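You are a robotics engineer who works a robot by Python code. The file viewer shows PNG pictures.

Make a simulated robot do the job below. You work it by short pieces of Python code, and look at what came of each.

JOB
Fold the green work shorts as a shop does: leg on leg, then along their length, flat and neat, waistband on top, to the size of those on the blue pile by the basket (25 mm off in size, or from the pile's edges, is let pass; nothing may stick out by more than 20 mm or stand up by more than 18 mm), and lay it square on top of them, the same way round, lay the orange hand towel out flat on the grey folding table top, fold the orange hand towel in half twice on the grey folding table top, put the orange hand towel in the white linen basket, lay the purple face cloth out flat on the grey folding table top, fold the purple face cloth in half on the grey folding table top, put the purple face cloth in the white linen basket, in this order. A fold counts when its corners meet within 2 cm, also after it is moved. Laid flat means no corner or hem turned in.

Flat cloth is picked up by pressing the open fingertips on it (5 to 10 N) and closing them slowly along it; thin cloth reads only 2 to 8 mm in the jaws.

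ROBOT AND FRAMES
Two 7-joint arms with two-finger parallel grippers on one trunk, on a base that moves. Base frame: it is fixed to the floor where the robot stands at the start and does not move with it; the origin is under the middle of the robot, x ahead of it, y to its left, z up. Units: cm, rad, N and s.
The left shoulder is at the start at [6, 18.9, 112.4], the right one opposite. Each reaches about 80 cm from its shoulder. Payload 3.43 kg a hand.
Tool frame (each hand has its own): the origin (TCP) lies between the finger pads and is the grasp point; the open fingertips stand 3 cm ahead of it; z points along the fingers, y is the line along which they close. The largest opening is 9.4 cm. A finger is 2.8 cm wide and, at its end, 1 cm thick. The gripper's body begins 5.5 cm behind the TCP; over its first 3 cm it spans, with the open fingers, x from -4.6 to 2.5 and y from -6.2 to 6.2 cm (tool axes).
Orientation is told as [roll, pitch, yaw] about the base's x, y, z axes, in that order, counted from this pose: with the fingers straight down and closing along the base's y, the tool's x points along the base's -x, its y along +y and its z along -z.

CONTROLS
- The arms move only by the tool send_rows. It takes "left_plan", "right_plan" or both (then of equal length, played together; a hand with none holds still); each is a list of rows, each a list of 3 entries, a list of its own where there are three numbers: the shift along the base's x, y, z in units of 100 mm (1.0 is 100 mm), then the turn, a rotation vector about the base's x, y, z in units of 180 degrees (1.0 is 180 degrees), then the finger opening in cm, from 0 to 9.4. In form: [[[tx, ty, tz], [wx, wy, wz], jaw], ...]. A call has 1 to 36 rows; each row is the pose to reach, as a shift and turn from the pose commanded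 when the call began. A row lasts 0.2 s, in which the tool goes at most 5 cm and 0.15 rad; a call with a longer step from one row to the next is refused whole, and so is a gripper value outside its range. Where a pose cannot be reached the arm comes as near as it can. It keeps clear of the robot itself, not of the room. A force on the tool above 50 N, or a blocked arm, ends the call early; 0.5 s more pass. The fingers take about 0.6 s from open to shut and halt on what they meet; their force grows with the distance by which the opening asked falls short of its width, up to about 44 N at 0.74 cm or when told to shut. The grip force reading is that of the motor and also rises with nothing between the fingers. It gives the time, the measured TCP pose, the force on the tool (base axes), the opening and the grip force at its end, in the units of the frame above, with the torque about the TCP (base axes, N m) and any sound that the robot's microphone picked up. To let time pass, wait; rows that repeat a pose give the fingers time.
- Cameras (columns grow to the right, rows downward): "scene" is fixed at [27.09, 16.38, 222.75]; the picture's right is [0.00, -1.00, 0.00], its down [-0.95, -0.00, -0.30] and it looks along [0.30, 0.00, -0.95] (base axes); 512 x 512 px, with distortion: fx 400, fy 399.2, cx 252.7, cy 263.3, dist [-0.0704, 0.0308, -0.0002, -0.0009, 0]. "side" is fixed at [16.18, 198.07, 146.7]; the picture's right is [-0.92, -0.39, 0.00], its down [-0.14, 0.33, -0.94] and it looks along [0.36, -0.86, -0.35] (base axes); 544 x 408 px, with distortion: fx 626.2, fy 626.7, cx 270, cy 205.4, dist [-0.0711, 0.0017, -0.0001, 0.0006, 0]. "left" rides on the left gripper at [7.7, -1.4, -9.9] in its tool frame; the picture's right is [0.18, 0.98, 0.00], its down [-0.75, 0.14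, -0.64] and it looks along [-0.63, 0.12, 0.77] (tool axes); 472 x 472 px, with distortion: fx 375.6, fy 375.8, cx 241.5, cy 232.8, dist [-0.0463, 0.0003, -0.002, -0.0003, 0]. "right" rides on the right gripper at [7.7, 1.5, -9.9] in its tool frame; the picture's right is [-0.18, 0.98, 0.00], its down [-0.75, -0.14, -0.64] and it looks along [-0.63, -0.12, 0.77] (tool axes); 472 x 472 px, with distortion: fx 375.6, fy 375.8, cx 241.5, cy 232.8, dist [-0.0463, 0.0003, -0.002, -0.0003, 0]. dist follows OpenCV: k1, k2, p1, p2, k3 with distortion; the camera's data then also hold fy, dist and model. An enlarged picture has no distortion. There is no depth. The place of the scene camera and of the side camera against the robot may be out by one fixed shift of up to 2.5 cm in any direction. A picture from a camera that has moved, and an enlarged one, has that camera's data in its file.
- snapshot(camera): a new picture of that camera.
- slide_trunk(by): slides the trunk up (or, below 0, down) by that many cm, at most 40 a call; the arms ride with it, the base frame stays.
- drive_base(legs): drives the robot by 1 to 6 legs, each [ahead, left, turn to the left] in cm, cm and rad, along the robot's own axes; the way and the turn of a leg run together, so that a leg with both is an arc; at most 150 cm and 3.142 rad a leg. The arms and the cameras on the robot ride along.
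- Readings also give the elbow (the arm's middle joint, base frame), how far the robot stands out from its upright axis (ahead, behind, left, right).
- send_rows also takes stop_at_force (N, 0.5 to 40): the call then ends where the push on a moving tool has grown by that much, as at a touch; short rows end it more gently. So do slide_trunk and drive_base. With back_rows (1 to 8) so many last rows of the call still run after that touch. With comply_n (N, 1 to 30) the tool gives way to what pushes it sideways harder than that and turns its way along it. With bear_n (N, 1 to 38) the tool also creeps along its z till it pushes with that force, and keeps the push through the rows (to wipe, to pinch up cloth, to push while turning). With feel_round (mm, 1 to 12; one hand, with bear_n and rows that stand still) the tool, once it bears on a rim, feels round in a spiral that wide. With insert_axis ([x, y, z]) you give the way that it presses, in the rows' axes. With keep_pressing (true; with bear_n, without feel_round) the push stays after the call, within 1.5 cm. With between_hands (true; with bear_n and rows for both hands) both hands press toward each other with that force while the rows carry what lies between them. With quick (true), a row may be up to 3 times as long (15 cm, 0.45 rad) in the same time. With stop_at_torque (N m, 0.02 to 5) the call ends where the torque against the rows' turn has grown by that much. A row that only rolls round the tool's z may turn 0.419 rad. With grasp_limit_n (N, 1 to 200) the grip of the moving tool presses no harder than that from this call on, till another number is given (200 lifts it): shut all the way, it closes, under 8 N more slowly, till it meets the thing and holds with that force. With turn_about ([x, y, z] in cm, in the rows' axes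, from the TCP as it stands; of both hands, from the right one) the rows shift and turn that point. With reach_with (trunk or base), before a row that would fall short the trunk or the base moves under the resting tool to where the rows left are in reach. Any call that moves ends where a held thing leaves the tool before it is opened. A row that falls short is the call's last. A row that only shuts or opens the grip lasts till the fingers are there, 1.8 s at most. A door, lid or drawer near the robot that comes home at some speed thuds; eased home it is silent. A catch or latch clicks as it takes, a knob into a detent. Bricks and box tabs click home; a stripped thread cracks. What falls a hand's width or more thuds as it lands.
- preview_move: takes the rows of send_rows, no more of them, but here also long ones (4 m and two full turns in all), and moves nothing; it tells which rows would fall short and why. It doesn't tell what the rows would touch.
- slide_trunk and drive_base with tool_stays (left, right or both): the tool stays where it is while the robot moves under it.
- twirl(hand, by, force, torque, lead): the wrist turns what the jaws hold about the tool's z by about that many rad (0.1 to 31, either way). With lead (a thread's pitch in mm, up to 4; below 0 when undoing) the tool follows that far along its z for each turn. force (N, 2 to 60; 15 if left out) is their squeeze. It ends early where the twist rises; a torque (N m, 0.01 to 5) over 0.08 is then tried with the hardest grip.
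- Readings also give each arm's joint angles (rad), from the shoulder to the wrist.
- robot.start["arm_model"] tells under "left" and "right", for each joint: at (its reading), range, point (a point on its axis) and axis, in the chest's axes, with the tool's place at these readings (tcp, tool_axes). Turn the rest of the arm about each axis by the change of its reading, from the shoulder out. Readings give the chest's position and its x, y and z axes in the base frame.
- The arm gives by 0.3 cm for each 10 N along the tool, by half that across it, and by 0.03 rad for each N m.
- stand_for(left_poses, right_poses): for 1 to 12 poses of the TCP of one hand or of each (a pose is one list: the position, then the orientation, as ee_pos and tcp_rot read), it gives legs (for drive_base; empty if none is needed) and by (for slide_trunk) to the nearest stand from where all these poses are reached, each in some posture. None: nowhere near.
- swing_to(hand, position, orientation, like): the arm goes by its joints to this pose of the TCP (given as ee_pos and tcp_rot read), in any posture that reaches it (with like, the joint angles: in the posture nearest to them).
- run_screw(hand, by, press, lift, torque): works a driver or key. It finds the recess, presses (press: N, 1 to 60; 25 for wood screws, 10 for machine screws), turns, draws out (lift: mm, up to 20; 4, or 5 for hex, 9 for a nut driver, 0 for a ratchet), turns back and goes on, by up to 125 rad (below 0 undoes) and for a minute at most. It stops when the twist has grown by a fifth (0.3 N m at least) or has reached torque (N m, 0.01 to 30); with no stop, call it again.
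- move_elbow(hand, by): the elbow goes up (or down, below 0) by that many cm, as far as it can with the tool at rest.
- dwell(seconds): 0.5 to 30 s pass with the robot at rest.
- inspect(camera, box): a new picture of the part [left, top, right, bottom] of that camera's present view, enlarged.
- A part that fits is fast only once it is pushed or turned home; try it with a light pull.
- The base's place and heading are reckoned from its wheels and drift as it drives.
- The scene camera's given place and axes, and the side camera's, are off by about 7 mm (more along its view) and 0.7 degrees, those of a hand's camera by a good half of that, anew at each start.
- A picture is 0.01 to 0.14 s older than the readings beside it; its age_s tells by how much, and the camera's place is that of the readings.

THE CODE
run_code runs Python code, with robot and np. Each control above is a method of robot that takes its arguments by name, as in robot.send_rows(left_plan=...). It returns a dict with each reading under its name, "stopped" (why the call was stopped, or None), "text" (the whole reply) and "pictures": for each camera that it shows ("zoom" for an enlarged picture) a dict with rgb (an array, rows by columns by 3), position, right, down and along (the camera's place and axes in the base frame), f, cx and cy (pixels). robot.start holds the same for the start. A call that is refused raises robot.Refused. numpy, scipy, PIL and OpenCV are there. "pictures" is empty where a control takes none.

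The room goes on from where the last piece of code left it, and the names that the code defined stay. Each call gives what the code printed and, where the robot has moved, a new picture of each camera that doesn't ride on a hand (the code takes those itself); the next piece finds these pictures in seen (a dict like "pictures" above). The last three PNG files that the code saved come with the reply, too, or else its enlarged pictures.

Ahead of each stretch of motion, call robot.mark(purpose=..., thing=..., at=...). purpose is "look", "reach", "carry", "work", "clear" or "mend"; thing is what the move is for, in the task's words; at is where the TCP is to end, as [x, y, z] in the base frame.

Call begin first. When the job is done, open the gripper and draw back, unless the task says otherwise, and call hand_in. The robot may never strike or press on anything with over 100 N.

Request:
begin()

```text
The code runs in /workdir/runs/start0.
time: 0.0
left_ee_pos: [39.13, 13.13, 104.8]
left_tcp_rot: [0.002, 0.009, 0.003]
left_ft_force: [0.0, 0.0, 0.0]
left_wrist_torque: [0.0, 0.0, 0.0]
left_gripper_width: 9.41
left_grip_force: 0.1
left_joint angles: [-0.173, 0.113, 0.312, 1.892, 0.0, 0.831, 0.176]
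left_elbow: [17.3, 16.91, 141.2]
right_ee_pos: [31.28, -16.29, 111.42]
right_tcp_rot: [-0.006, -0.003, 0.002]
right_ft_force: [0.0, 0.0, 0.0]
right_wrist_torque: [0.0, 0.0, 0.0]
right_gripper_width: 9.41
right_grip_force: 0.0
right_joint angles: [-0.108, -0.093, 0.024, 2.234, -0.007, 0.972, 0.11]
right_elbow: [6.91, -18.8, 144.3]
trunk travel left (down, up): [-69.6, 29.4]
robot x, y, heading: [0.06, 0.15, 0.0]
stands out: [44.0, 23.0, 26.0, 26.0]
chest position: [0.08, -0.01, 112.36]
chest axes: [[1.0, 0.0, -0.0008], [0.0, 1.0, 0.0001], [0.0008, -0.0001, 1.0]]
at 0 s; pictures: scene, side
```

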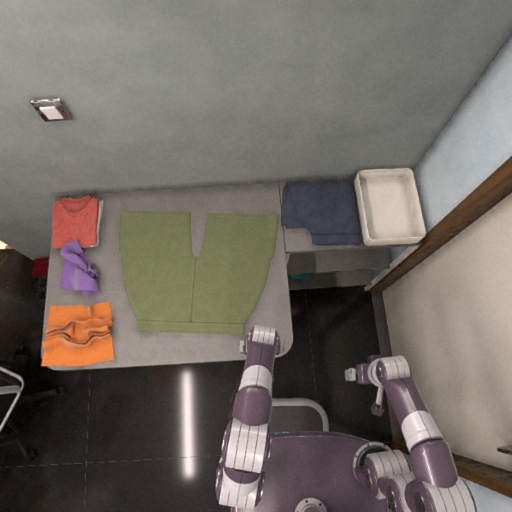

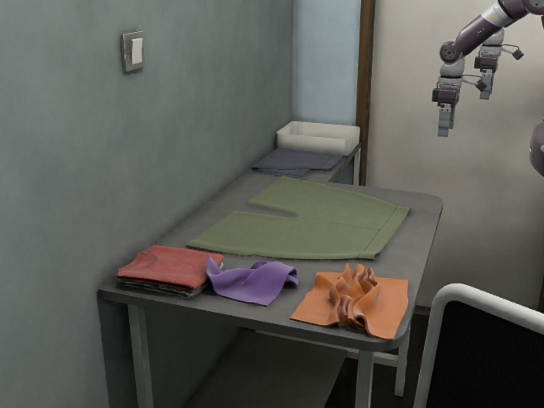

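```python
import json
print({k:(v if k not in('pictures','text','arm_model') else '...') for k,v in robot.start.items()})
for k,p in robot.start['pictures'].items():
    print(k,{a:b for a,b in p.items() if a!='rgb'})
print(robot.start['arm_model'])
r=robot.inspect(camera='scene',box=[270,150,440,320])
r=robot.inspect(camera='scene',box=[105,175,295,365])
r=robot.inspect(camera='scene',box=[20,185,210,375])
print(r.keys()); print({a:b for a,b in r['pictures']['zoom'].items() if a!='rgb'}, r['pictures']['zoom']['rgb'].shape)
```

```text
{'stopped': None, 'text': '...', 'time': 0.0, 'left_ee_pos': [39.13, 13.13, 104.8], 'left_tcp_rot': [0.002, 0.009, 0.003], 'left_ft_force': [0.0, 0.0, 0.0], 'left_wrist_torque': [0.0, 0.0, 0.0], 'left_gripper_width': 9.41, 'left_grip_force': 0.1, 'left_joint angles': [-0.173, 0.113, 0.312, 1.892, 0.0, 0.831, 0.176], 'left_elbow': [17.3, 16.91, 141.2], 'right_ee_pos': [31.28, -16.29, 111.42], 'right_tcp_rot': [-0.006, -0.003, 0.002], 'right_ft_force': [0.0, 0.0, 0.0], 'right_wrist_torque': [0.0, 0.0, 0.0], 'right_gripper_width': 9.41, 'right_grip_force': 0.0, 'right_joint angles': [-0.108, -0.093, 0.024, 2.234, -0.007, 0.972, 0.11], 'right_elbow': [6.91, -18.8, 144.3], 'trunk travel left (down, up)': [-69.6, 29.4], 'robot x, y, heading': [0.06, 0.15, 0.0], 'stands out': [44.0, 23.0, 26.0, 26.0], 'chest position': [0.08, -0.01, 112.36], 'chest axes': [[1.0, 0.0, -0.0008], [0.0, 1.0, 0.0001], [0.0008, -0.0001, 1.0]], 'pictures': '...', 'arm_model': '...'}
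scene {'position': array([ 27.09,  16.38, 222.75]), 'right': array([ 0.0034, -1.    ,  0.    ]), 'down': array([-0.9533, -0.0032, -0.302 ]), 'along': array([ 0.302 ,  0.001 , -0.9533]), 'f': 400.0, 'cx': 252.7, 'cy': 263.3, 'fy': 399.2, 'dist': array([-0.0704,  0.0308, -0.0002, -0.0009,  0.    ]), 'model': 'radial', 'age_s': 0.127}
right {'position': array([ 23.56, -14.73, 121.41]), 'right': array([ 0.1818,  0.9833, -0.0042]), 'down': array([ 0.752 , -0.1363,  0.6449]), 'along': array([ 0.6336, -0.1205, -0.7642]), 'f': 375.6, 'cx': 241.5, 'cy': 232.8, 'fy': 375.8, 'dist': array([-0.0463,  0.0003, -0.002 , -0.0003,  0.    ]), 'model': 'radial', 'age_s': 0.029}
left {'position': array([ 31.59,  11.62, 114.87]), 'right': array([-0.1885,  0.9821,  0.0031]), 'down': array([0.7586, 0.1436, 0.6355]), 'along': array([ 0.6237,  0.1221, -0.7721]), 'f': 375.6, 'cx': 241.5, 'cy': 232.8, 'fy': 375.8, 'dist': array([-0.0463,  0.0003, -0.002 , -0.0003,  0.    ]), 'model': 'radial', 'age_s': 0.042}
side {'position': array([ 16.18, 198.07, 146.7 ]), 'right': array([-0.9208, -0.39  ,  0.    ]), 'down': array([-0.1382,  0.3262, -0.9351]), 'along': array([ 0.3647, -0.8611, -0.3543]), 'f': 626.2, 'cx': 270.0, 'cy': 205.4, 'fy': 626.7, 'dist': array([-0.0711,  0.0017, -0.0001,  0.0006,  0.    ]), 'model': 'radial', 'age_s': 0.07}
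{'left': {'at': [-0.17261, 0.11292, 0.31276, 1.89246, 0.00052, 0.83113, 0.1761], 'range': [[-2.25147, 2.25147], [-0.31416, 2.70526], [-0.45379, 1.65806], [0.03491, 2.56563], [-2.86234, 2.86234], [-2.00713, 0.95993], [-3.00197, 3.00197]], 'point': [[5.92, 18.89, -9.96], [5.91, 18.89, 0.04], [7.66, 18.59, 15.82], [17.22, 16.92, 28.85], [25.8, 15.43, 25.52], [39.1, 13.11, 13.03], [39.05, 13.11, 6.03]], 'axis': [[-0.0008, 0.0001, 1.0], [0.1717, 0.9852, 0.0], [0.1717, 0.9852, 0.0], [0.1717, 0.9852, 0.0], [-0.7231, 0.126, 0.6791], [0.1713, 0.9852, -0.0003], [0.0068, -0.0009, 1.0]], 'slides': [False, False, False, False, False, False, False], 'tcp': [38.96, 13.13, -7.47], 'tool_axes': [[-1.0, -0.004, 0.0068], [-0.004, 1.0, 0.0009], [-0.0068, 0.0009, -1.0]]}, 'right': {'at': [-0.10804, -0.09303, 0.02426, 2.23472, -0.00663, 0.9718, 0.11013], 'range': [[-2.25147, 2.25147], [-0.31416, 2.70526], [-0.45379, 1.65806], [0.03491, 2.56563], [-2.86234, 2.86234], [-2.00713, 0.95993], [-3.00197, 3.00197]], 'point': [[5.92, -18.87, -9.95], [5.91, -18.87, 0.05], [4.43, -19.03, 15.85], [6.77, -18.77, 31.93], [15.83, -17.79, 29.96], [30.98, -16.15, 19.66], [31.02, -16.19, 12.66]], 'axis': [[0.0008, -0.0001, -1.0], [-0.1078, 0.9942, -0.0002], [-0.1078, 0.9942, -0.0002], [-0.1078, 0.9942, -0.0002], [0.8237, 0.0893, -0.5599], [-0.1116, 0.9937, -0.0057], [0.0053, -0.0052, -1.0]], 'slides': [False, False, False, False, False, False, False], 'tcp': [31.09, -16.26, -0.84], 'tool_axes': [[-1.0, -0.0016, -0.0052], [-0.0016, 1.0, -0.0052], [0.0053, -0.0052, -1.0]]}}
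dict_keys(['stopped', 'text', '2.62 times; it has an f, cx and cy of its own', 'pictures'])
{'position': array([ 27.09,  16.38, 222.75]), 'right': array([ 0.0034, -1.    ,  0.    ]), 'down': array([-0.9533, -0.0032, -0.302 ]), 'along': array([ 0.302 ,  0.001 , -0.9533]), 'f': 1047.0, 'cx': 623.7, 'cy': 210.7, 'age_s': 0.127} (512, 512, 3)
at 0 s; pictures: 002_zoom.png, 003_zoom.png, 004_zoom.png
```

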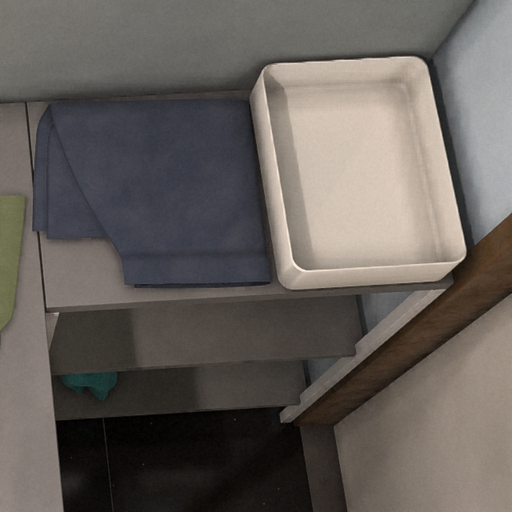

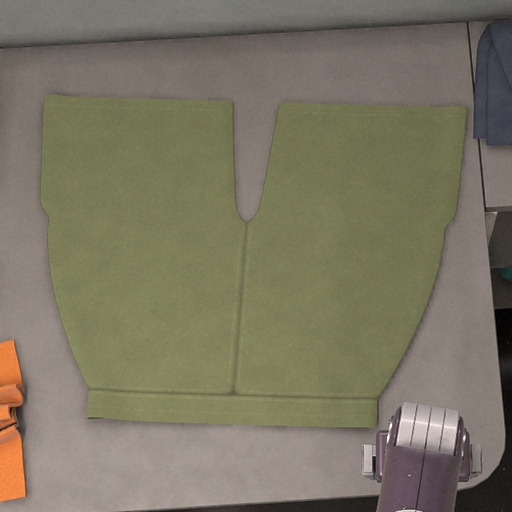

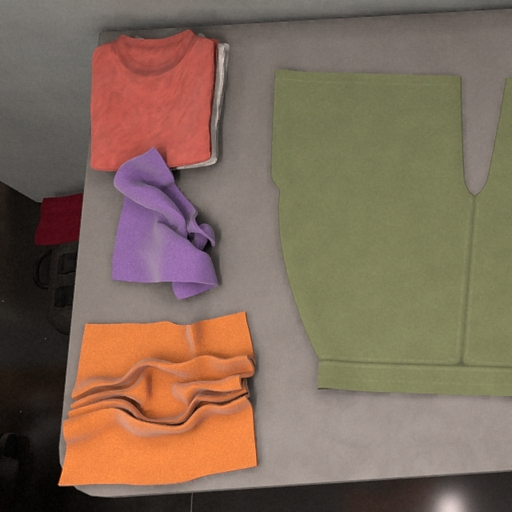

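```python
Z={}
Z['pile_sc']=robot.inspect(camera='scene',box=[275,165,375,265])['pictures']['zoom']
Z['pile_side']=robot.inspect(camera='side',box=[240,110,380,215])['pictures']['zoom']
Z['sh_side']=robot.inspect(camera='side',box=[170,130,450,340])['pictures']['zoom']
```

```text
at 0 s; pictures: 005_zoom.png, 006_zoom.png, 007_zoom.png
```

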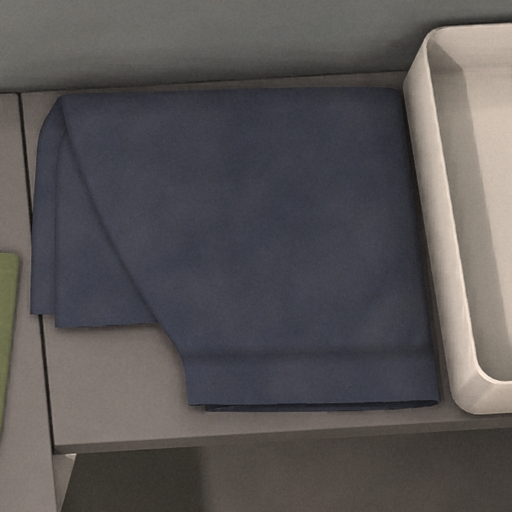

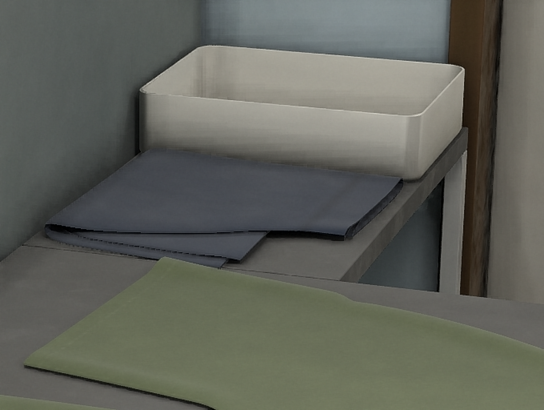

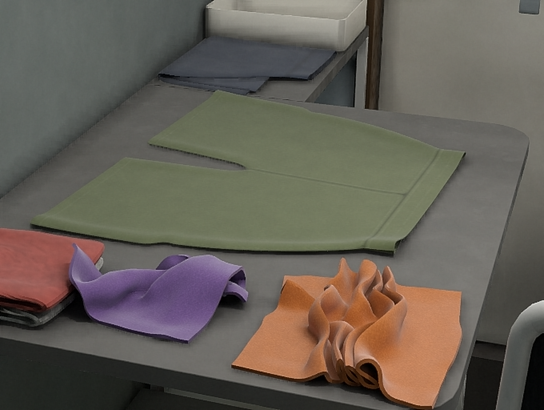

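```python
Z['o_sc']=robot.inspect(camera='scene',box=[35,290,125,380])['pictures']['zoom']
Z['p_sc']=robot.inspect(camera='scene',box=[40,225,120,305])['pictures']['zoom']
Z['op_side']=robot.inspect(camera='side',box=[190,210,420,382])['pictures']['zoom']
```

```text
at 0 s; pictures: 008_zoom.png, 009_zoom.png, 010_zoom.png
```

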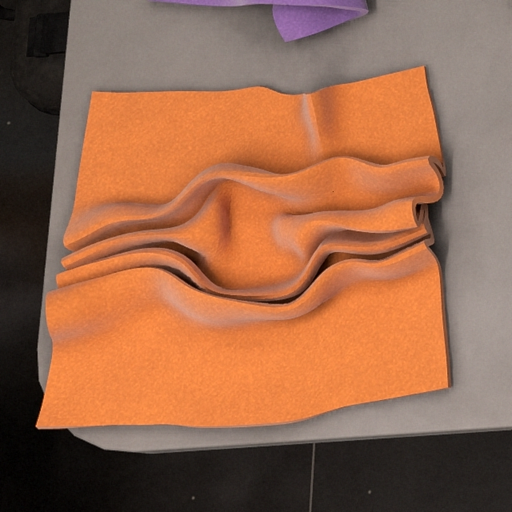

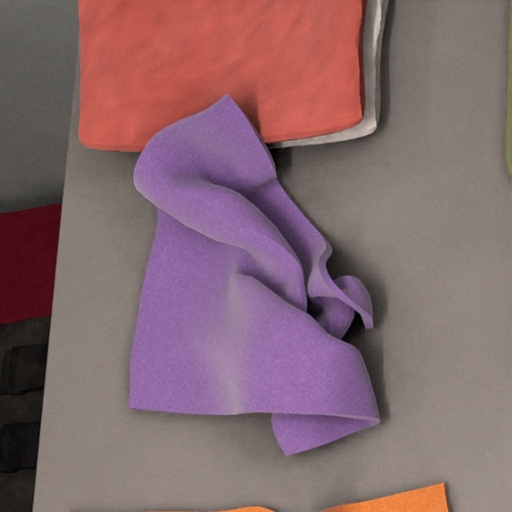

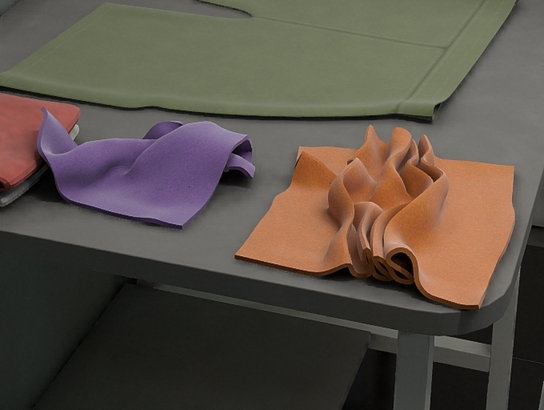

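```python
from PIL import Image
Z['L0']=robot.snapshot(camera='left')['pictures']['left']
Z['R0']=robot.snapshot(camera='right')['pictures']['right']
Image.fromarray(Z['L0']['rgb']).save('L0.png');Image.fromarray(Z['R0']['rgb']).save('R0.png')
```

```text
at 0 s; pictures: L0.png, R0.png
```

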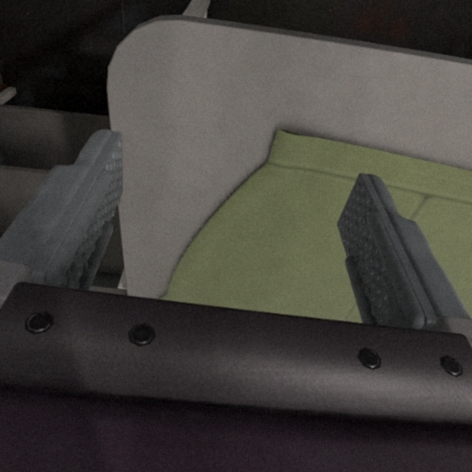

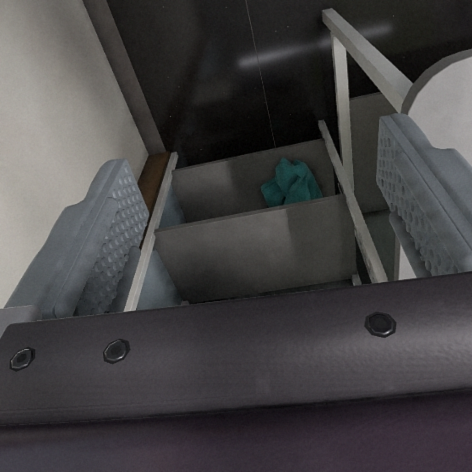

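```python
import cv2
from scipy.spatial.transform import Rotation as Rot
from PIL import ImageDraw
def ray(p,u,v):
    fy=p.get('fy',p['f'])
    if 'dist' in p and p['dist'] is not None:
        K=np.array([[p['f'],0,p['cx']],[0,fy,p['cy']],[0,0,1.]])
        x,y=cv2.undistortPoints(np.array([[[u,v]]],float),K,np.array(p['dist'],float))[0,0]
    else: x,y=(u-p['cx'])/p['f'],(v-p['cy'])/fy
    d=x*np.array(p['right'])+y*np.array(p['down'])+np.array(p['along'])
    return np.array(p['position'],float),d/np.linalg.norm(d)
def onz(p,u,v,z):
    o,d=ray(p,u,v); return o+d*(z-o[2])/d[2]
def tri(*obs):
    A=np.zeros((3,3));b=np.zeros(3);R=[ray(*o) for o in obs]
    for o,d in R:
        M=np.eye(3)-np.outer(d,d);A+=M;b+=M@o
    X=np.linalg.solve(A,b)
    return X.round(2),[round(float(np.linalg.norm(np.cross(X-o,d))),2) for o,d in R]
def proj(p,X):
    X=np.asarray(X,float)-np.array(p['position'])
    z=X@np.array(p['along']);x=X@np.array(p['right'])/z;y=X@np.array(p['down'])/z
    if 'dist' in p and p['dist'] is not None:
        k1,k2,p1,p2,k3=p['dist'];r2=x*x+y*y;f=1+k1*r2+k2*r2**2+k3*r2**3
        x,y=x*f+2*p1*x*y+p2*(r2+2*x*x),y*f+p1*(r2+2*y*y)+2*p2*x*y
    return np.stack([x*p['f']+p['cx'],y*p.get('fy',p['f'])+p['cy']],-1)
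S0=robot.start['pictures']
Z['sh_sc']=robot.inspect(camera='scene',box=[105,175,295,365])['pictures']['zoom']
sc=Z['sh_sc'];sd=Z['sh_side']
print('waist L',tri((sc,87,418),(sd,395,251)))
print('waist R',tri((sc,377,428),(sd,465,153)),tri((sc,377,428),(Z['L0'],277,130)),tri((sd,465,153),(Z['L0'],277,130)))
print('hem LL',tri((sc,45,95),(sd,31,223)))
print('hem LR',tri((sc,232,100),(sd,128,158)))
print('hem RL',tri((sc,279,101),(sd,148,142)))
print('hem RR',tri((sc,467,107),(sd,218,91)))
print('crotch',tri((sc,246,223),(sd,246,169)))
print('pile wb L',tri((Z['pile_sc'],189,404),(Z['pile_side'],345,234)))
print('pile wb R',tri((Z['pile_sc'],439,401),(Z['pile_side'],402,178)))
print('pile hem',tri((Z['pile_sc'],56,326),(Z['pile_side'],243,260)))
print('or',tri((Z['o_sc'],91,92),(Z['op_side'],235,257)),tri((Z['o_sc'],36,428),(Z['op_side'],479,307)),tri((Z['o_sc'],448,387),(Z['op_side'],514,167)),tri((Z['o_sc'],425,66),(Z['op_side'],299,147)))
print('pu',tri((Z['p_sc'],129,407),(Z['op_side'],183,226)),tri((Z['p_sc'],227,95),(Z['op_side'],44,107)))
```

```text
waist L (array([47.1 , 58.33, 79.02]), [0.09, 0.09])
waist R (array([45.83, 19.25, 78.93]), [0.01, 0.01]) (array([46.03, 18.69, 79.77]), [0.63, 0.63]) (array([46.36, 18.31, 78.72]), [0.39, 0.39])
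hem LL (array([94.75, 68.96, 78.98]), [0.09, 0.09])
hem LR (array([93.88, 41.15, 78.73]), [0.16, 0.16])
hem RL (array([93.67, 34.16, 78.98]), [0.12, 0.12])
hem RR (array([92.69,  6.4 , 79.31]), [0.07, 0.07])
crotch (array([75.06, 38.29, 78.62]), [0.17, 0.17])
pile wb L (array([80.13, -6.27, 79.57]), [0.23, 0.23])
pile wb R (array([ 80.33, -25.07,  79.86]), [0.23, 0.23])
pile hem (array([86.52,  3.59, 79.24]), [0.28, 0.28])
or (array([56.33, 91.96, 78.33]), [0.34, 0.34]) (array([34.49, 91.82, 78.62]), [0.41, 0.41]) (array([36.97, 65.65, 78.63]), [0.23, 0.23]) (array([58.09, 69.6 , 78.47]), [0.27, 0.27])
pu (array([62.65, 89.05, 78.52]), [0.29, 0.29]) (array([80.21, 82.96, 84.71]), [0.21, 0.21])
at 0 s; pictures: 013_zoom.png
```

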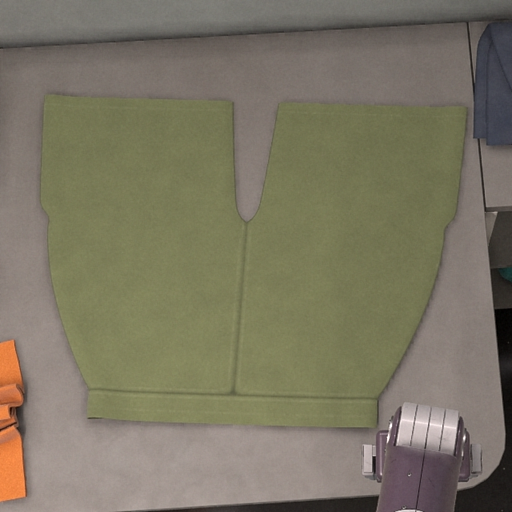

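```python
def ortho(p,x0,x1,y0,y1,z,s=8,name=None,grid=10,gain=1.0,marks=(),lines=()):
    # top = +x, left = +y
    H=int((x1-x0)*s);W=int((y1-y0)*s)
    xs=x1-(np.arange(H)+.5)/s; ys=y1-(np.arange(W)+.5)/s
    X=np.stack(np.broadcast_arrays(xs[:,None],ys[None,:],np.full((1,1),z)),-1)
    uv=proj(p,X).astype(np.float32)
    im=cv2.remap(np.ascontiguousarray(p['rgb']),uv[...,0],uv[...,1],cv2.INTER_CUBIC)
    raw=im.copy()
    im=np.clip(im*gain,0,255).astype(np.uint8)
    if name:
        I=Image.fromarray(im);D=ImageDraw.Draw(I,'RGBA')
        if grid:
          for x in np.arange(np.ceil(x0/grid)*grid,x1,grid):
            D.line([(0,(x1-x)*s),(W,(x1-x)*s)],fill=(255,255,255,70));D.text((2,(x1-x)*s),'%g'%x,fill=(255,255,0,255))
          for y in np.arange(np.ceil(y0/grid)*grid,y1,grid):
            D.line([((y1-y)*s,0),((y1-y)*s,H)],fill=(255,255,255,70));D.text(((y1-y)*s+2,2),'%g'%y,fill=(255,255,0,255))
        for m in marks:
            u,v=(y1-m[1])*s,(x1-m[0])*s;D.ellipse([u-3,v-3,u+3,v+3],outline=(255,0,0,255))
        for L in lines:
            D.line([((y1-m[1])*s,(x1-m[0])*s) for m in L],fill=(255,0,0,255))
        I.save(name)
    return raw
_=ortho(S0['scene'],20,120,-70,105,78.5,s=6,name='top.png',gain=1.3)
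_=ortho(Z['pile_sc'],70,112,-35,15,79.5,s=18,name='pile.png',gain=1.7,grid=5)
_=ortho(Z['sh_sc'],35,105,0,75,78.8,s=12,name='sh.png',gain=1.2,grid=5)
```

```text
at 0 s; pictures: top.png, pile.png, sh.png
```

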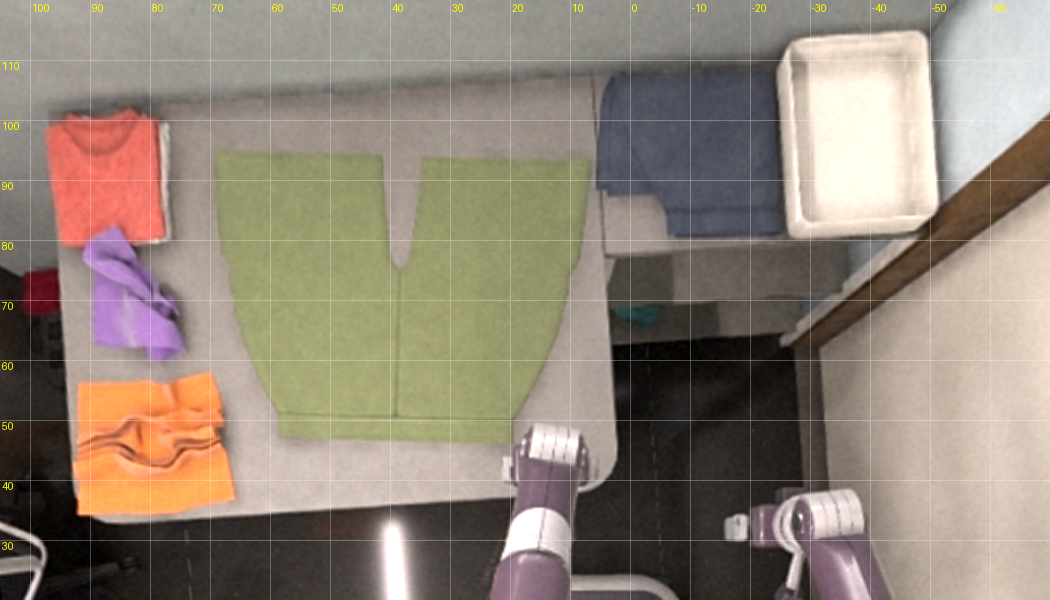

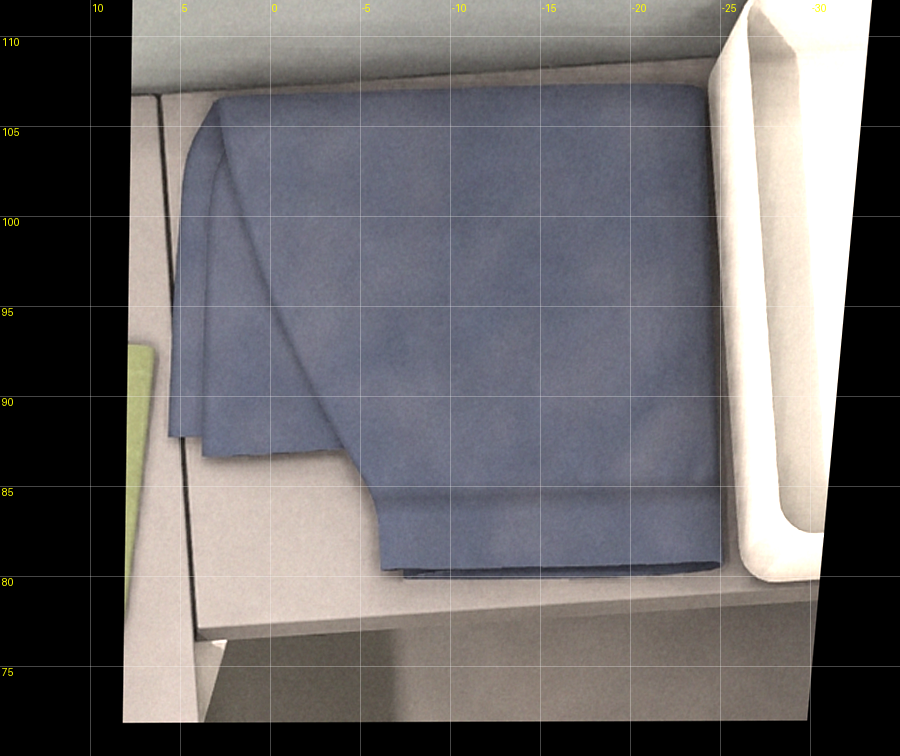

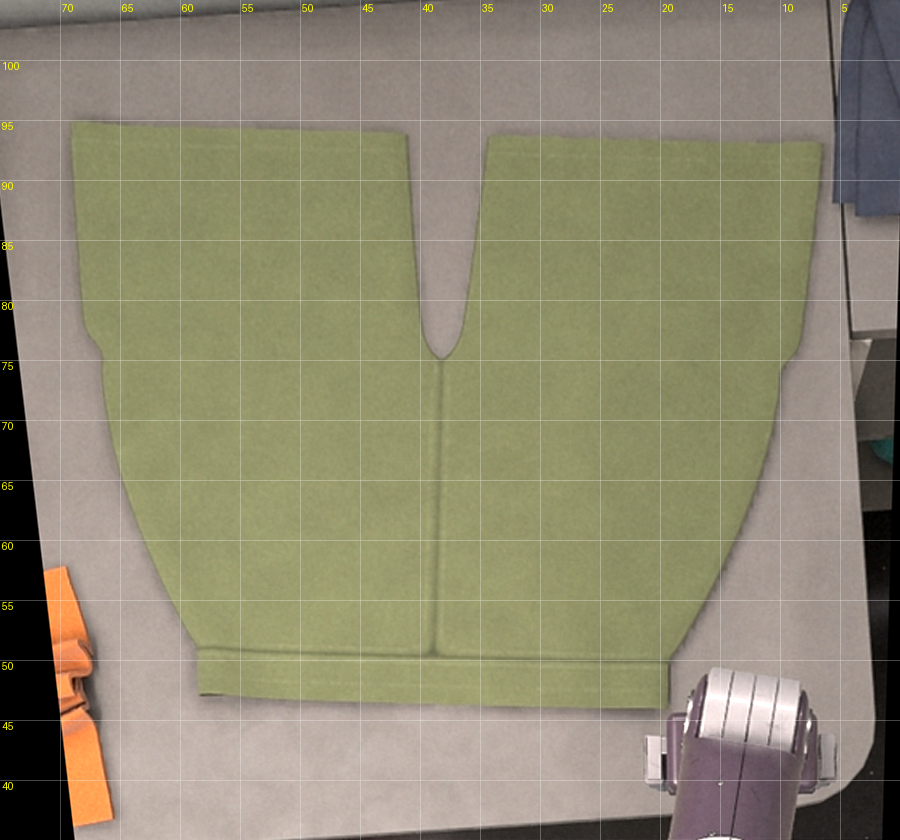

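```python
Z['base']=robot.inspect(camera='scene',box=[200,300,480,512])['pictures']['zoom']
Z['under']=robot.inspect(camera='side',box=[280,170,544,408])['pictures']['zoom']
Z['wb']=robot.inspect(camera='side',box=[335,195,425,270])['pictures']['zoom']
for z in (0,20,30,40,60,80,100,112):
    print(z,onz(S0['scene'],300,399,z).round(1),onz(S0['scene'],327,425,z).round(1),onz(S0['scene'],315,432,z).round(1),onz(S0['scene'],312,508,z).round(1))
```

```text
0 [21.9 -8.8  0. ] [  8.7 -22.7   0. ] [  5.3 -16.2   0. ] [-30.7 -13.5   0. ]
20 [22.4 -6.6 20. ] [ 10.4 -19.2  20. ] [  7.2 -13.3  20. ] [-25.5 -10.8  20. ]
30 [22.6 -5.4 30. ] [ 11.2 -17.4  30. ] [  8.2 -11.8  30. ] [-22.9  -9.5  30. ]
40 [22.8 -4.3 40. ] [ 12.  -15.6  40. ] [  9.2 -10.4  40. ] [-20.3  -8.1  40. ]
60 [23.3 -2.  60. ] [ 13.7 -12.1  60. ] [11.2 -7.4 60. ] [-15.1  -5.5  60. ]
80 [23.8  0.2 80. ] [15.3 -8.6 80. ] [13.1 -4.5 80. ] [-10.   -2.8  80. ]
100 [ 24.2   2.5 100. ] [ 17.   -5.1 100. ] [ 15.1  -1.6 100. ] [ -4.8  -0.1 100. ]
112 [ 24.5   3.9 112. ] [ 18.  -3. 112.] [ 16.2   0.2 112. ] [ -1.6   1.5 112. ]
at 0 s; pictures: 014_zoom.png, 015_zoom.png, 016_zoom.png
```

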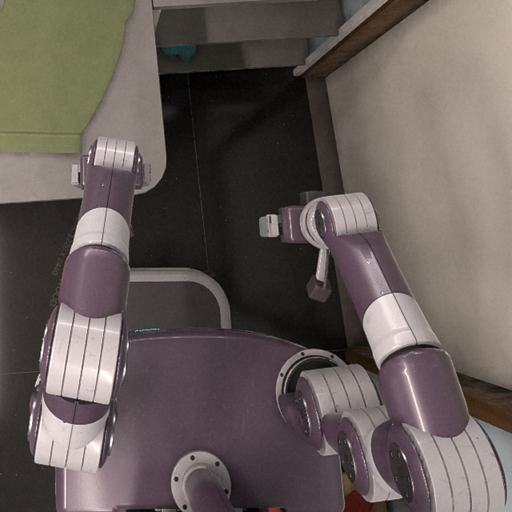

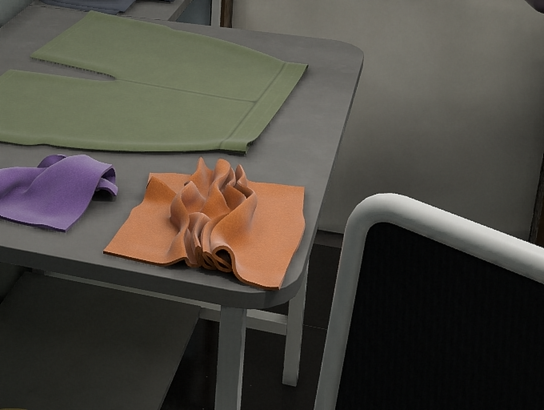

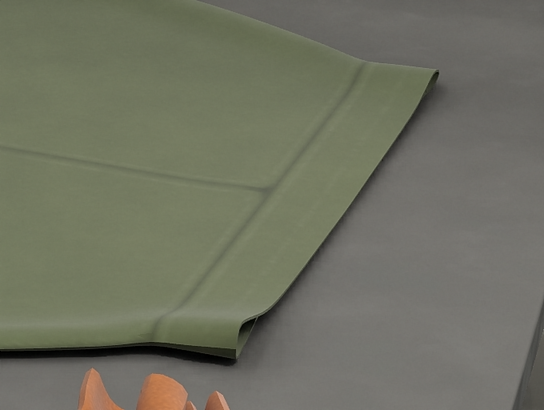

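```python
U=Z['under'];B=Z['base']
print('FR leg foot',onz(U,290,384,0).round(1),'FL leg top',onz(U,232,312,75).round(1),onz(U,232,312,72).round(1))
print('FR leg foot R cam',onz(Z['R0'],328,14,0).round(1))
print('right wall',onz(B,305,78,0).round(1),onz(B,345,345,0).round(1))
print('chair',onz(S0['scene'],62,390,5).round(1),onz(S0['scene'],33,457,5).round(1),onz(S0['scene'],22,350,5).round(1),onz(S0['scene'],22,385,95).round(1))
print('chair top',tri((S0['scene'],22,383),(S0['side'],447,291)))
print('table',[onz(S0['scene'],*q,78).round(1) for q in [(60,370),(240,360),(292,340),(281,183),(50,193),(42,350)]])
Z['chair']=robot.inspect(camera='scene',box=[0,320,190,510])['pictures']['zoom']
Image.fromarray(np.clip(Z['chair']['rgb']*3.0,0,255).astype(np.uint8)).save('chair.png')
Image.fromarray(np.clip(Z['base']['rgb']*2.5,0,255).astype(np.uint8)).save('base.png')
Image.fromarray(np.clip(S0['side']['rgb']*2.0,0,255).astype(np.uint8)).resize((1088,816),Image.BICUBIC).save('side.png')
r=robot.stand_for(left_poses=[[[50,20,81],[0,0,0]],[[50,57,81],[0,0,0]]],right_poses=[[[90,10,81],[0,0,0]]])
print(r)
```

```text
FR leg foot [46.2  5.2  0. ] FL leg top [39.9 93.3 75. ] [40.9 88.9 72. ]
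FR leg foot R cam [48.1  5.4  0. ]
right wall [ 80.6 -51.5   0. ] [  1.2 -56.2   0. ]
chair [ 25.4 117.1   5. ] [ -7.7 127.7   5. ] [ 45.9 142.2   5. ] [27.3 88.4 95. ]
chair top (array([26.92, 90.77, 90.83]), [1.05, 1.05])
table [array([32.8, 85. , 78. ]), array([37. , 20.9, 78. ]), array([44.1,  2.3, 78. ]), array([107.3,   5.1,  78. ]), array([102.9,  99.6,  78. ]), array([39.7, 92.6, 78. ])]
Traceback (most recent call last):
  File "code8", line 13, in <module>
    r=robot.stand_for(left_poses=[[[50,20,81],[0,0,0]],[[50,57,81],[0,0,0]]],right_poses=[[[90,10,81],[0,0,0]]])
Refused: a pose must be a list of 6 entries
at 0 s; pictures: chair.png, base.png, side.png
```

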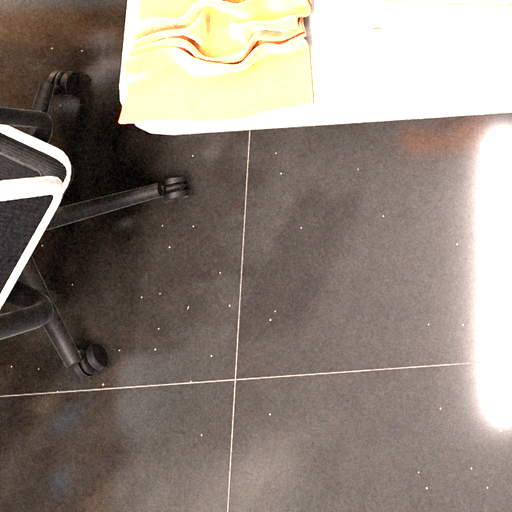

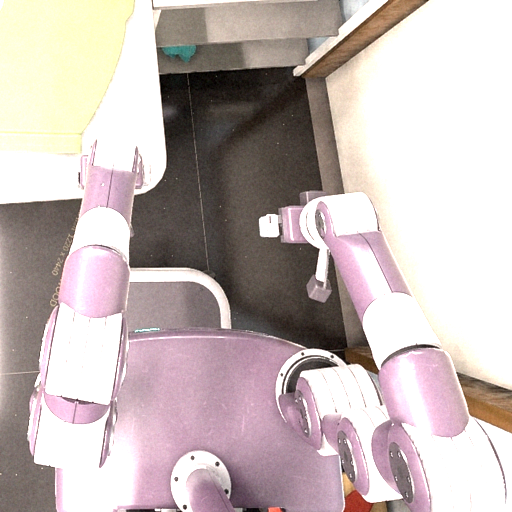

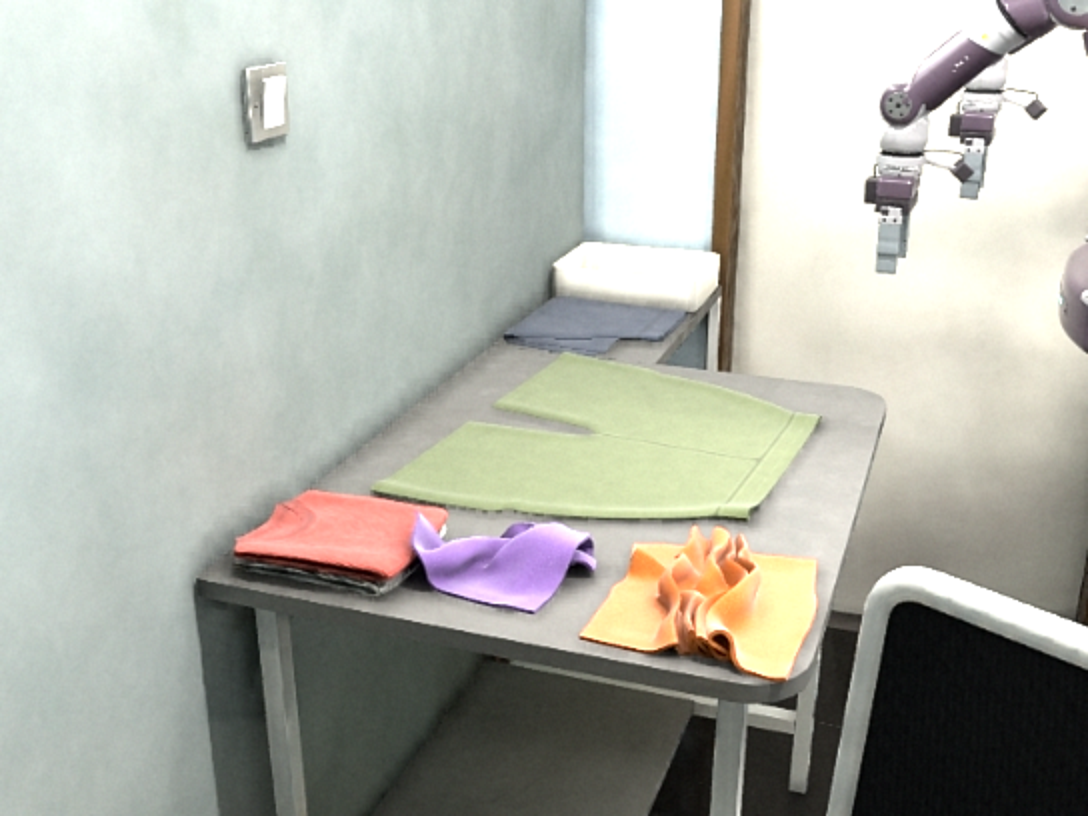

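```python
R0m=np.diag([-1.,1.,-1.])
def Rm(rpy): return Rot.from_euler('xyz',rpy).as_matrix()@R0m
def rpy(R): return Rot.from_matrix(R@R0m.T).as_euler('xyz')
def finger_lines(st,h):
    P=np.array(st[h+'_ee_pos']);R=Rm(st[h+'_tcp_rot']);w=st[h+'_gripper_width']/2
    L=[]
    for s in(-1,1):
        c=[(-1.4,s*w,3),(1.4,s*w,3),(1.4,s*(w+1),3),(-1.4,s*(w+1),3),(-1.4,s*w,3)]
        L.append([P+R@np.array(q) for q in c])
        for xx in(-1.4,1.4): L.append([P+R@np.array((xx,s*w,3)),P+R@np.array((xx,s*w,-2))])
    return L
def overlay(p,lines,name,k=2,gain=1.0,pts=()):
    I=Image.fromarray(np.clip(p['rgb']*gain,0,255).astype(np.uint8));I=I.resize((I.width*k,I.height*k),Image.BICUBIC);D=ImageDraw.Draw(I)
    for L in lines:
        uv=(proj(p,np.array(L))+.5)*k;D.line([tuple(q) for q in uv],fill=(255,0,0))
    for q in pts:
        u,v=(proj(p,np.array(q))+.5)*k;D.ellipse([u-3,v-3,u+3,v+3],outline=(255,0,0))
    I.save(name)
st=robot.start
z1=robot.inspect(camera='side',box=[415,50,525,145])['pictures']['zoom']
z2=robot.inspect(camera='scene',box=[330,340,415,425])['pictures']['zoom']
FL=finger_lines(st,'left')+finger_lines(st,'right')
overlay(z1,FL,'a.png');overlay(z2,FL,'b.png',gain=1.5);overlay(Z['L0'],finger_lines(st,'left'),'c.png',gain=1.5)
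for y in (0,10,20):
    o,d=ray(S0['side'],540,175);print((o+d*(y-o[1])/d[1]).round(1),end=' ')
    o,d=ray(S0['side'],531,150);print((o+d*(y-o[1])/d[1]).round(1))
for z in (10,15,20,25): print('shelf',onz(S0['side'],348,357,z).round(1),onz(S0['side'],326,406,z).round(1))
```

```text
[10.4  0.  88.4] [14.   0.  95.9]
[10.7 10.  91.3] [14.1 10.  98.5]
[11.  20.  94.3] [ 14.2  20.  101. ]
shelf [66.9  2.9 10. ] [65.6 33.2 10. ]
shelf [65. 10. 15.] [63.8 39.3 15. ]
shelf [63.2 17.2 20. ] [62.  45.3 20. ]
shelf [61.3 24.3 25. ] [60.2 51.3 25. ]
at 0 s; pictures: a.png, b.png, c.png
```

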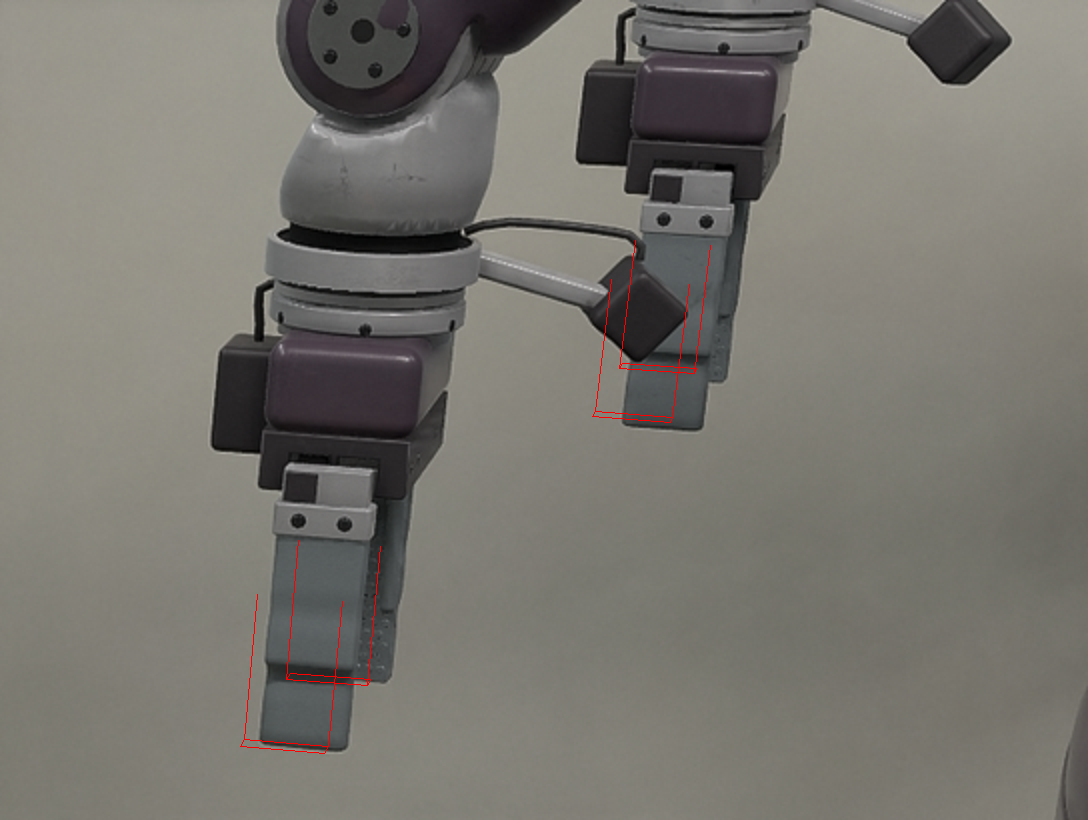

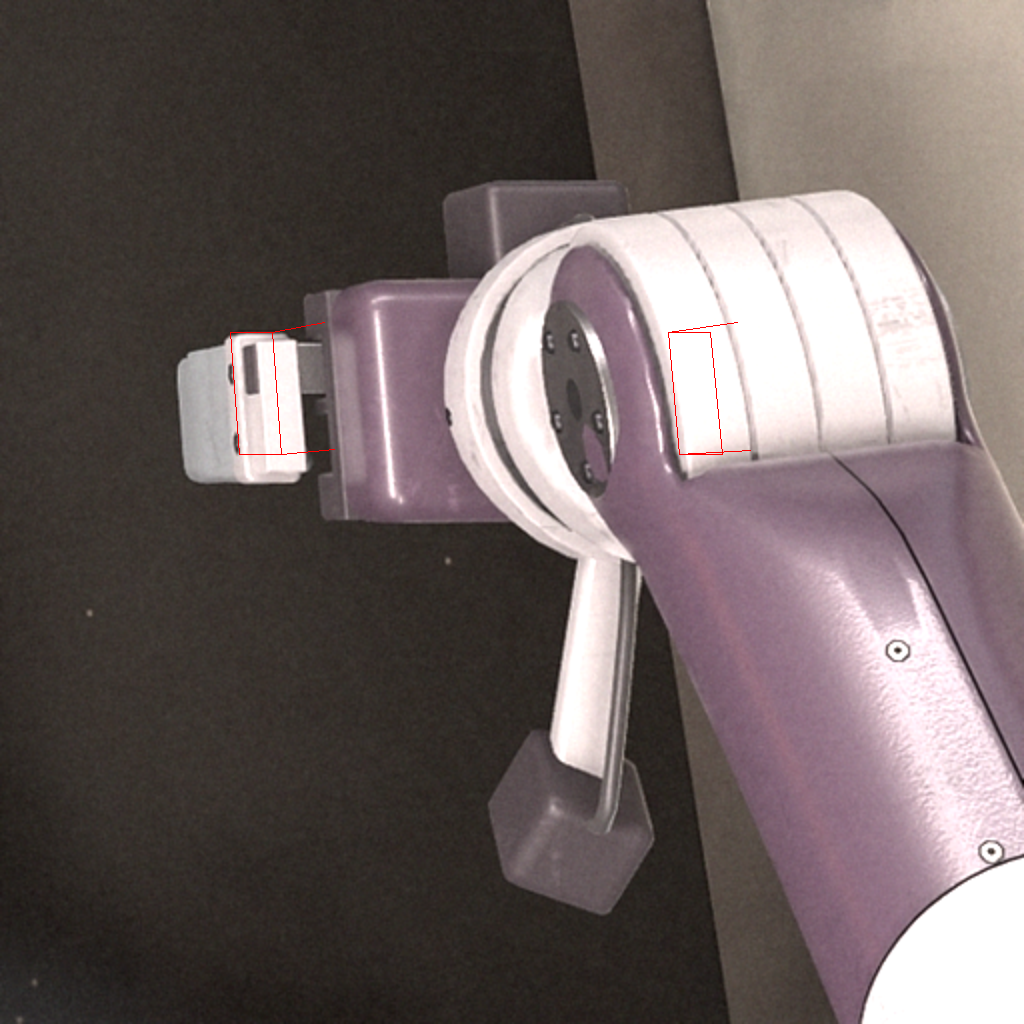

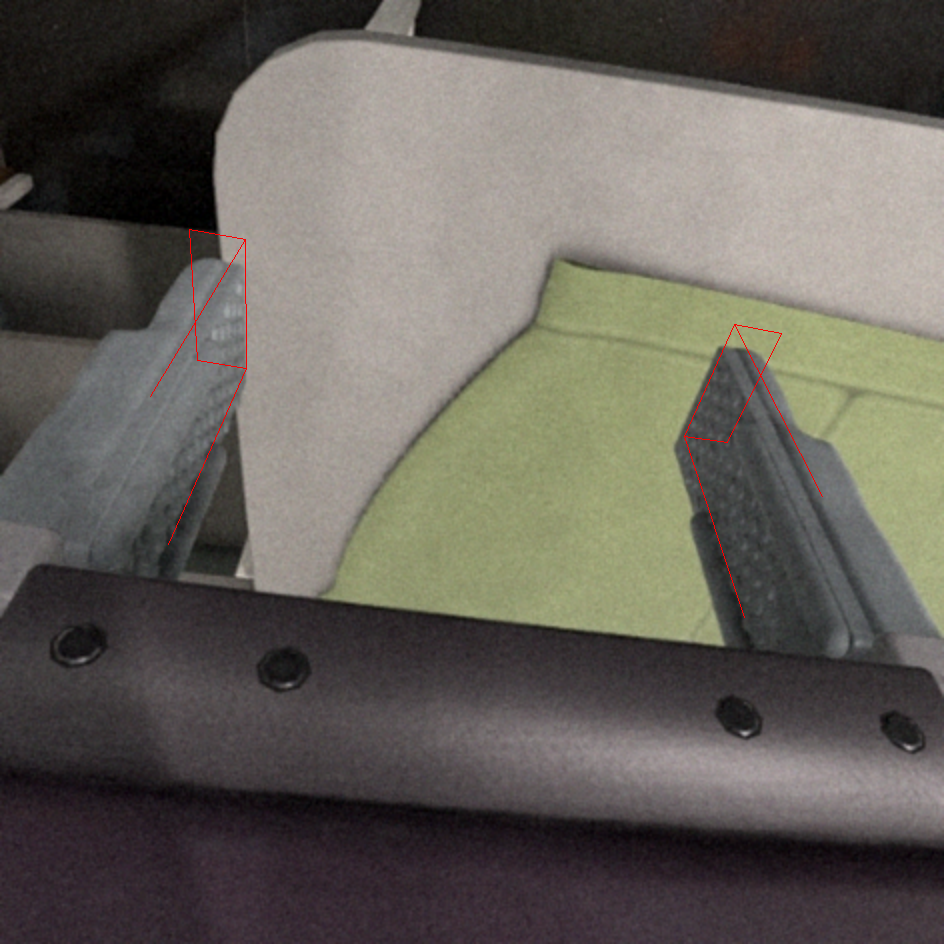

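```python
from scipy.optimize import least_squares
from scipy.spatial.transform import Slerp
from scipy.interpolate import PchipInterpolator
AM=robot.start['arm_model']
def fk(h,q,full=False):
    m=AM[h];R=np.eye(3);t=np.zeros(3);pts=[]
    for i in range(7):
        a=np.array(m['axis'][i]);p=np.array(m['point'][i]);pts.append(R@p+t)
        Ri=Rot.from_rotvec(a/np.linalg.norm(a)*(q[i]-m['at'][i])).as_matrix()
        t=t+R@(p-Ri@p);R=R@Ri
    P=R@np.array(m['tcp'])+t;RR=R@np.array(m['tool_axes']).T
    return (P,RR,np.array(pts)) if full else (P,RR)
def Rz(a): return Rot.from_euler('z',a).as_matrix()
def Rx(a): return Rot.from_euler('x',a).as_matrix()
def Ry(a): return Rot.from_euler('y',a).as_matrix()
D2=np.pi/180
def ori(yaw=0,lean_x=0,lean_y=0):
    # yaw first; lean_x>0: fingers point toward +x; lean_y>0: fingers point toward +y  (degrees)
    return Rx(lean_y*D2)@Ry(-lean_x*D2)@Rz(yaw*D2)@R0m
def rel(P,R,b,cz=112.36):
    Q=Rz(-b[2]);return Q@(np.array(P)-[b[0],b[1],cz]),Q@R
def ik(h,P,R,b,cz=112.36,q0=None):
    Pr,Rr=rel(P,R,b,cz);rg=np.array(AM[h]['range'])
    q0=np.array(AM[h]['at'] if q0 is None else q0)
    def f(q):
        p,r=fk(h,q);return np.r_[p-Pr,20*Rot.from_matrix(r@Rr.T).as_rotvec(),0.02*(q-q0)]
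    s=least_squares(f,np.clip(q0,rg[:,0]+.03,rg[:,1]-.03),bounds=(rg[:,0]+.02,rg[:,1]-.02))
    return s.x,np.linalg.norm(s.fun[:6])
def tcp(tip,R): return np.array(tip,float)-3*R[:,2]
st=dict(robot.start)
def cur(h): return np.array(st[h+'_ee_pos'],float),Rm(st[h+'_tcp_rot'])
def row(P0,R0,P,R,j): return [list(map(float,(P-P0)/10)),list(map(float,Rot.from_matrix(R@R0.T).as_rotvec()/np.pi)),float(j)]
def prev_rel(L,Rr):
    # L,Rr: lists of (P,R,jaw,base,cz) ; maps to the present stand
    bx,by,bt=st['robot x, y, heading'];cz0=st['chest position'][2];kw={}
    for h,W in(('left',L),('right',Rr)):
        if not W: continue
        P0,R0=cur(h);rows=[]
        for P,R,j,b,cz in W:
            p,r=rel(P,R,b,cz);p=Rz(bt)@p+[bx,by,cz0];r=Rz(bt)@r
            rows.append(row(P0,R0,p,r,j))
        kw[h+'_plan']=rows
    return robot.preview_move(**kw)['text']
def W(tip,R,j,b,cz=112.36): return (tcp(tip,R),R,j,b,cz)
for b in [(20,33,0),(22,33,0),(24,33,0),(26,33,0)]:
  for yw in (0,):
    print(b,yw,prev_rel([W((52,24,90),ori(yw),4,b),W((49,24,78.5),ori(yw),4,b)],[W((80,10,90),ori(0,10),4,b),W((88.5,9,78.5),ori(0,10),4,b)]))
```

```text
(20, 33, 0) 0 right hand would fall short: row 2 (row 2: joint 6 at its end (1 is at the shoulder); short by 0.8 cm and 0.0 rad; no clear posture reaches the last pose from here; it does with the base 10.0 cm ahead and 0.0 to the left; it does with the tool turned by [0.0, -0.262, 0.0] rad about the base axes; with reach_with the robot looks for a place from which the rows are in reach)
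(22, 33, 0) 0 every row is in reach
(24, 33, 0) 0 left hand would fall short: row 2 (row 2: the arm would meet the robot's body; short by 6.1 cm and 0.0 rad; the last pose is in reach with the trunk moved by 5.0 cm; with reach_with the robot looks for a place from which the rows are in reach)
(26, 33, 0) 0 left hand would fall short: row 2 (row 2: the arm would meet the robot's body; short by 10.5 cm and 0.0 rad; the last pose is in reach with the trunk moved by 5.0 cm; with reach_with the robot looks for a place from which the rows are in reach)
at 0 s; pictures: scene, side
```

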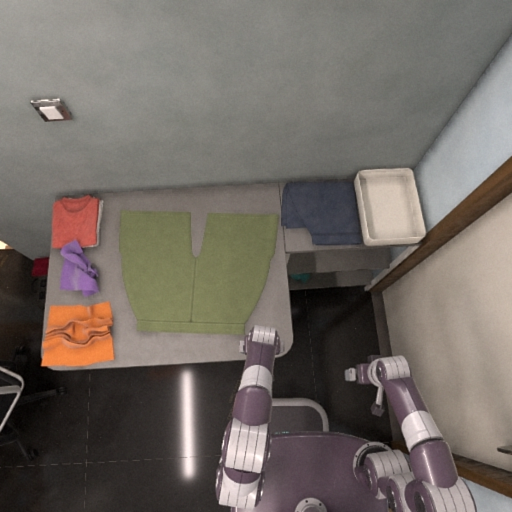

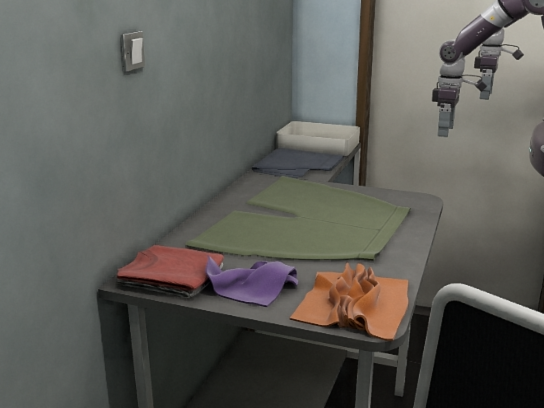

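```python
for cz in (105,112,118,125):
    out=[]
    for lean in (0,10,20,30,45):
        lo,hi=40,90
        for _ in range(8):
            m=(lo+hi)/2;R=ori(0,lean)
            q,e=ik('right',tcp((m+5.9,-18.9,78.5),R),R,(0,0,0),cz,q0=[0,1,0.1,0.8,0,0.8,0])
            if e<0.15: lo=m
            else: hi=m
        out.append((lean,round(lo,1)))
    print(cz,out)
```

```text
105 [(0, 54.6), (10, 61.7), (20, 67.1), (30, 70.9), (45, 75.4)]
112 [(0, 56.0), (10, 62.1), (20, 66.4), (30, 69.7), (45, 73.6)]
118 [(0, 56.0), (10, 61.3), (20, 65.0), (30, 68.1), (45, 71.4)]
125 [(0, 54.6), (10, 58.8), (20, 62.3), (30, 65.2), (45, 67.9)]
at 0 s; pictures: none, as the robot has not moved
```

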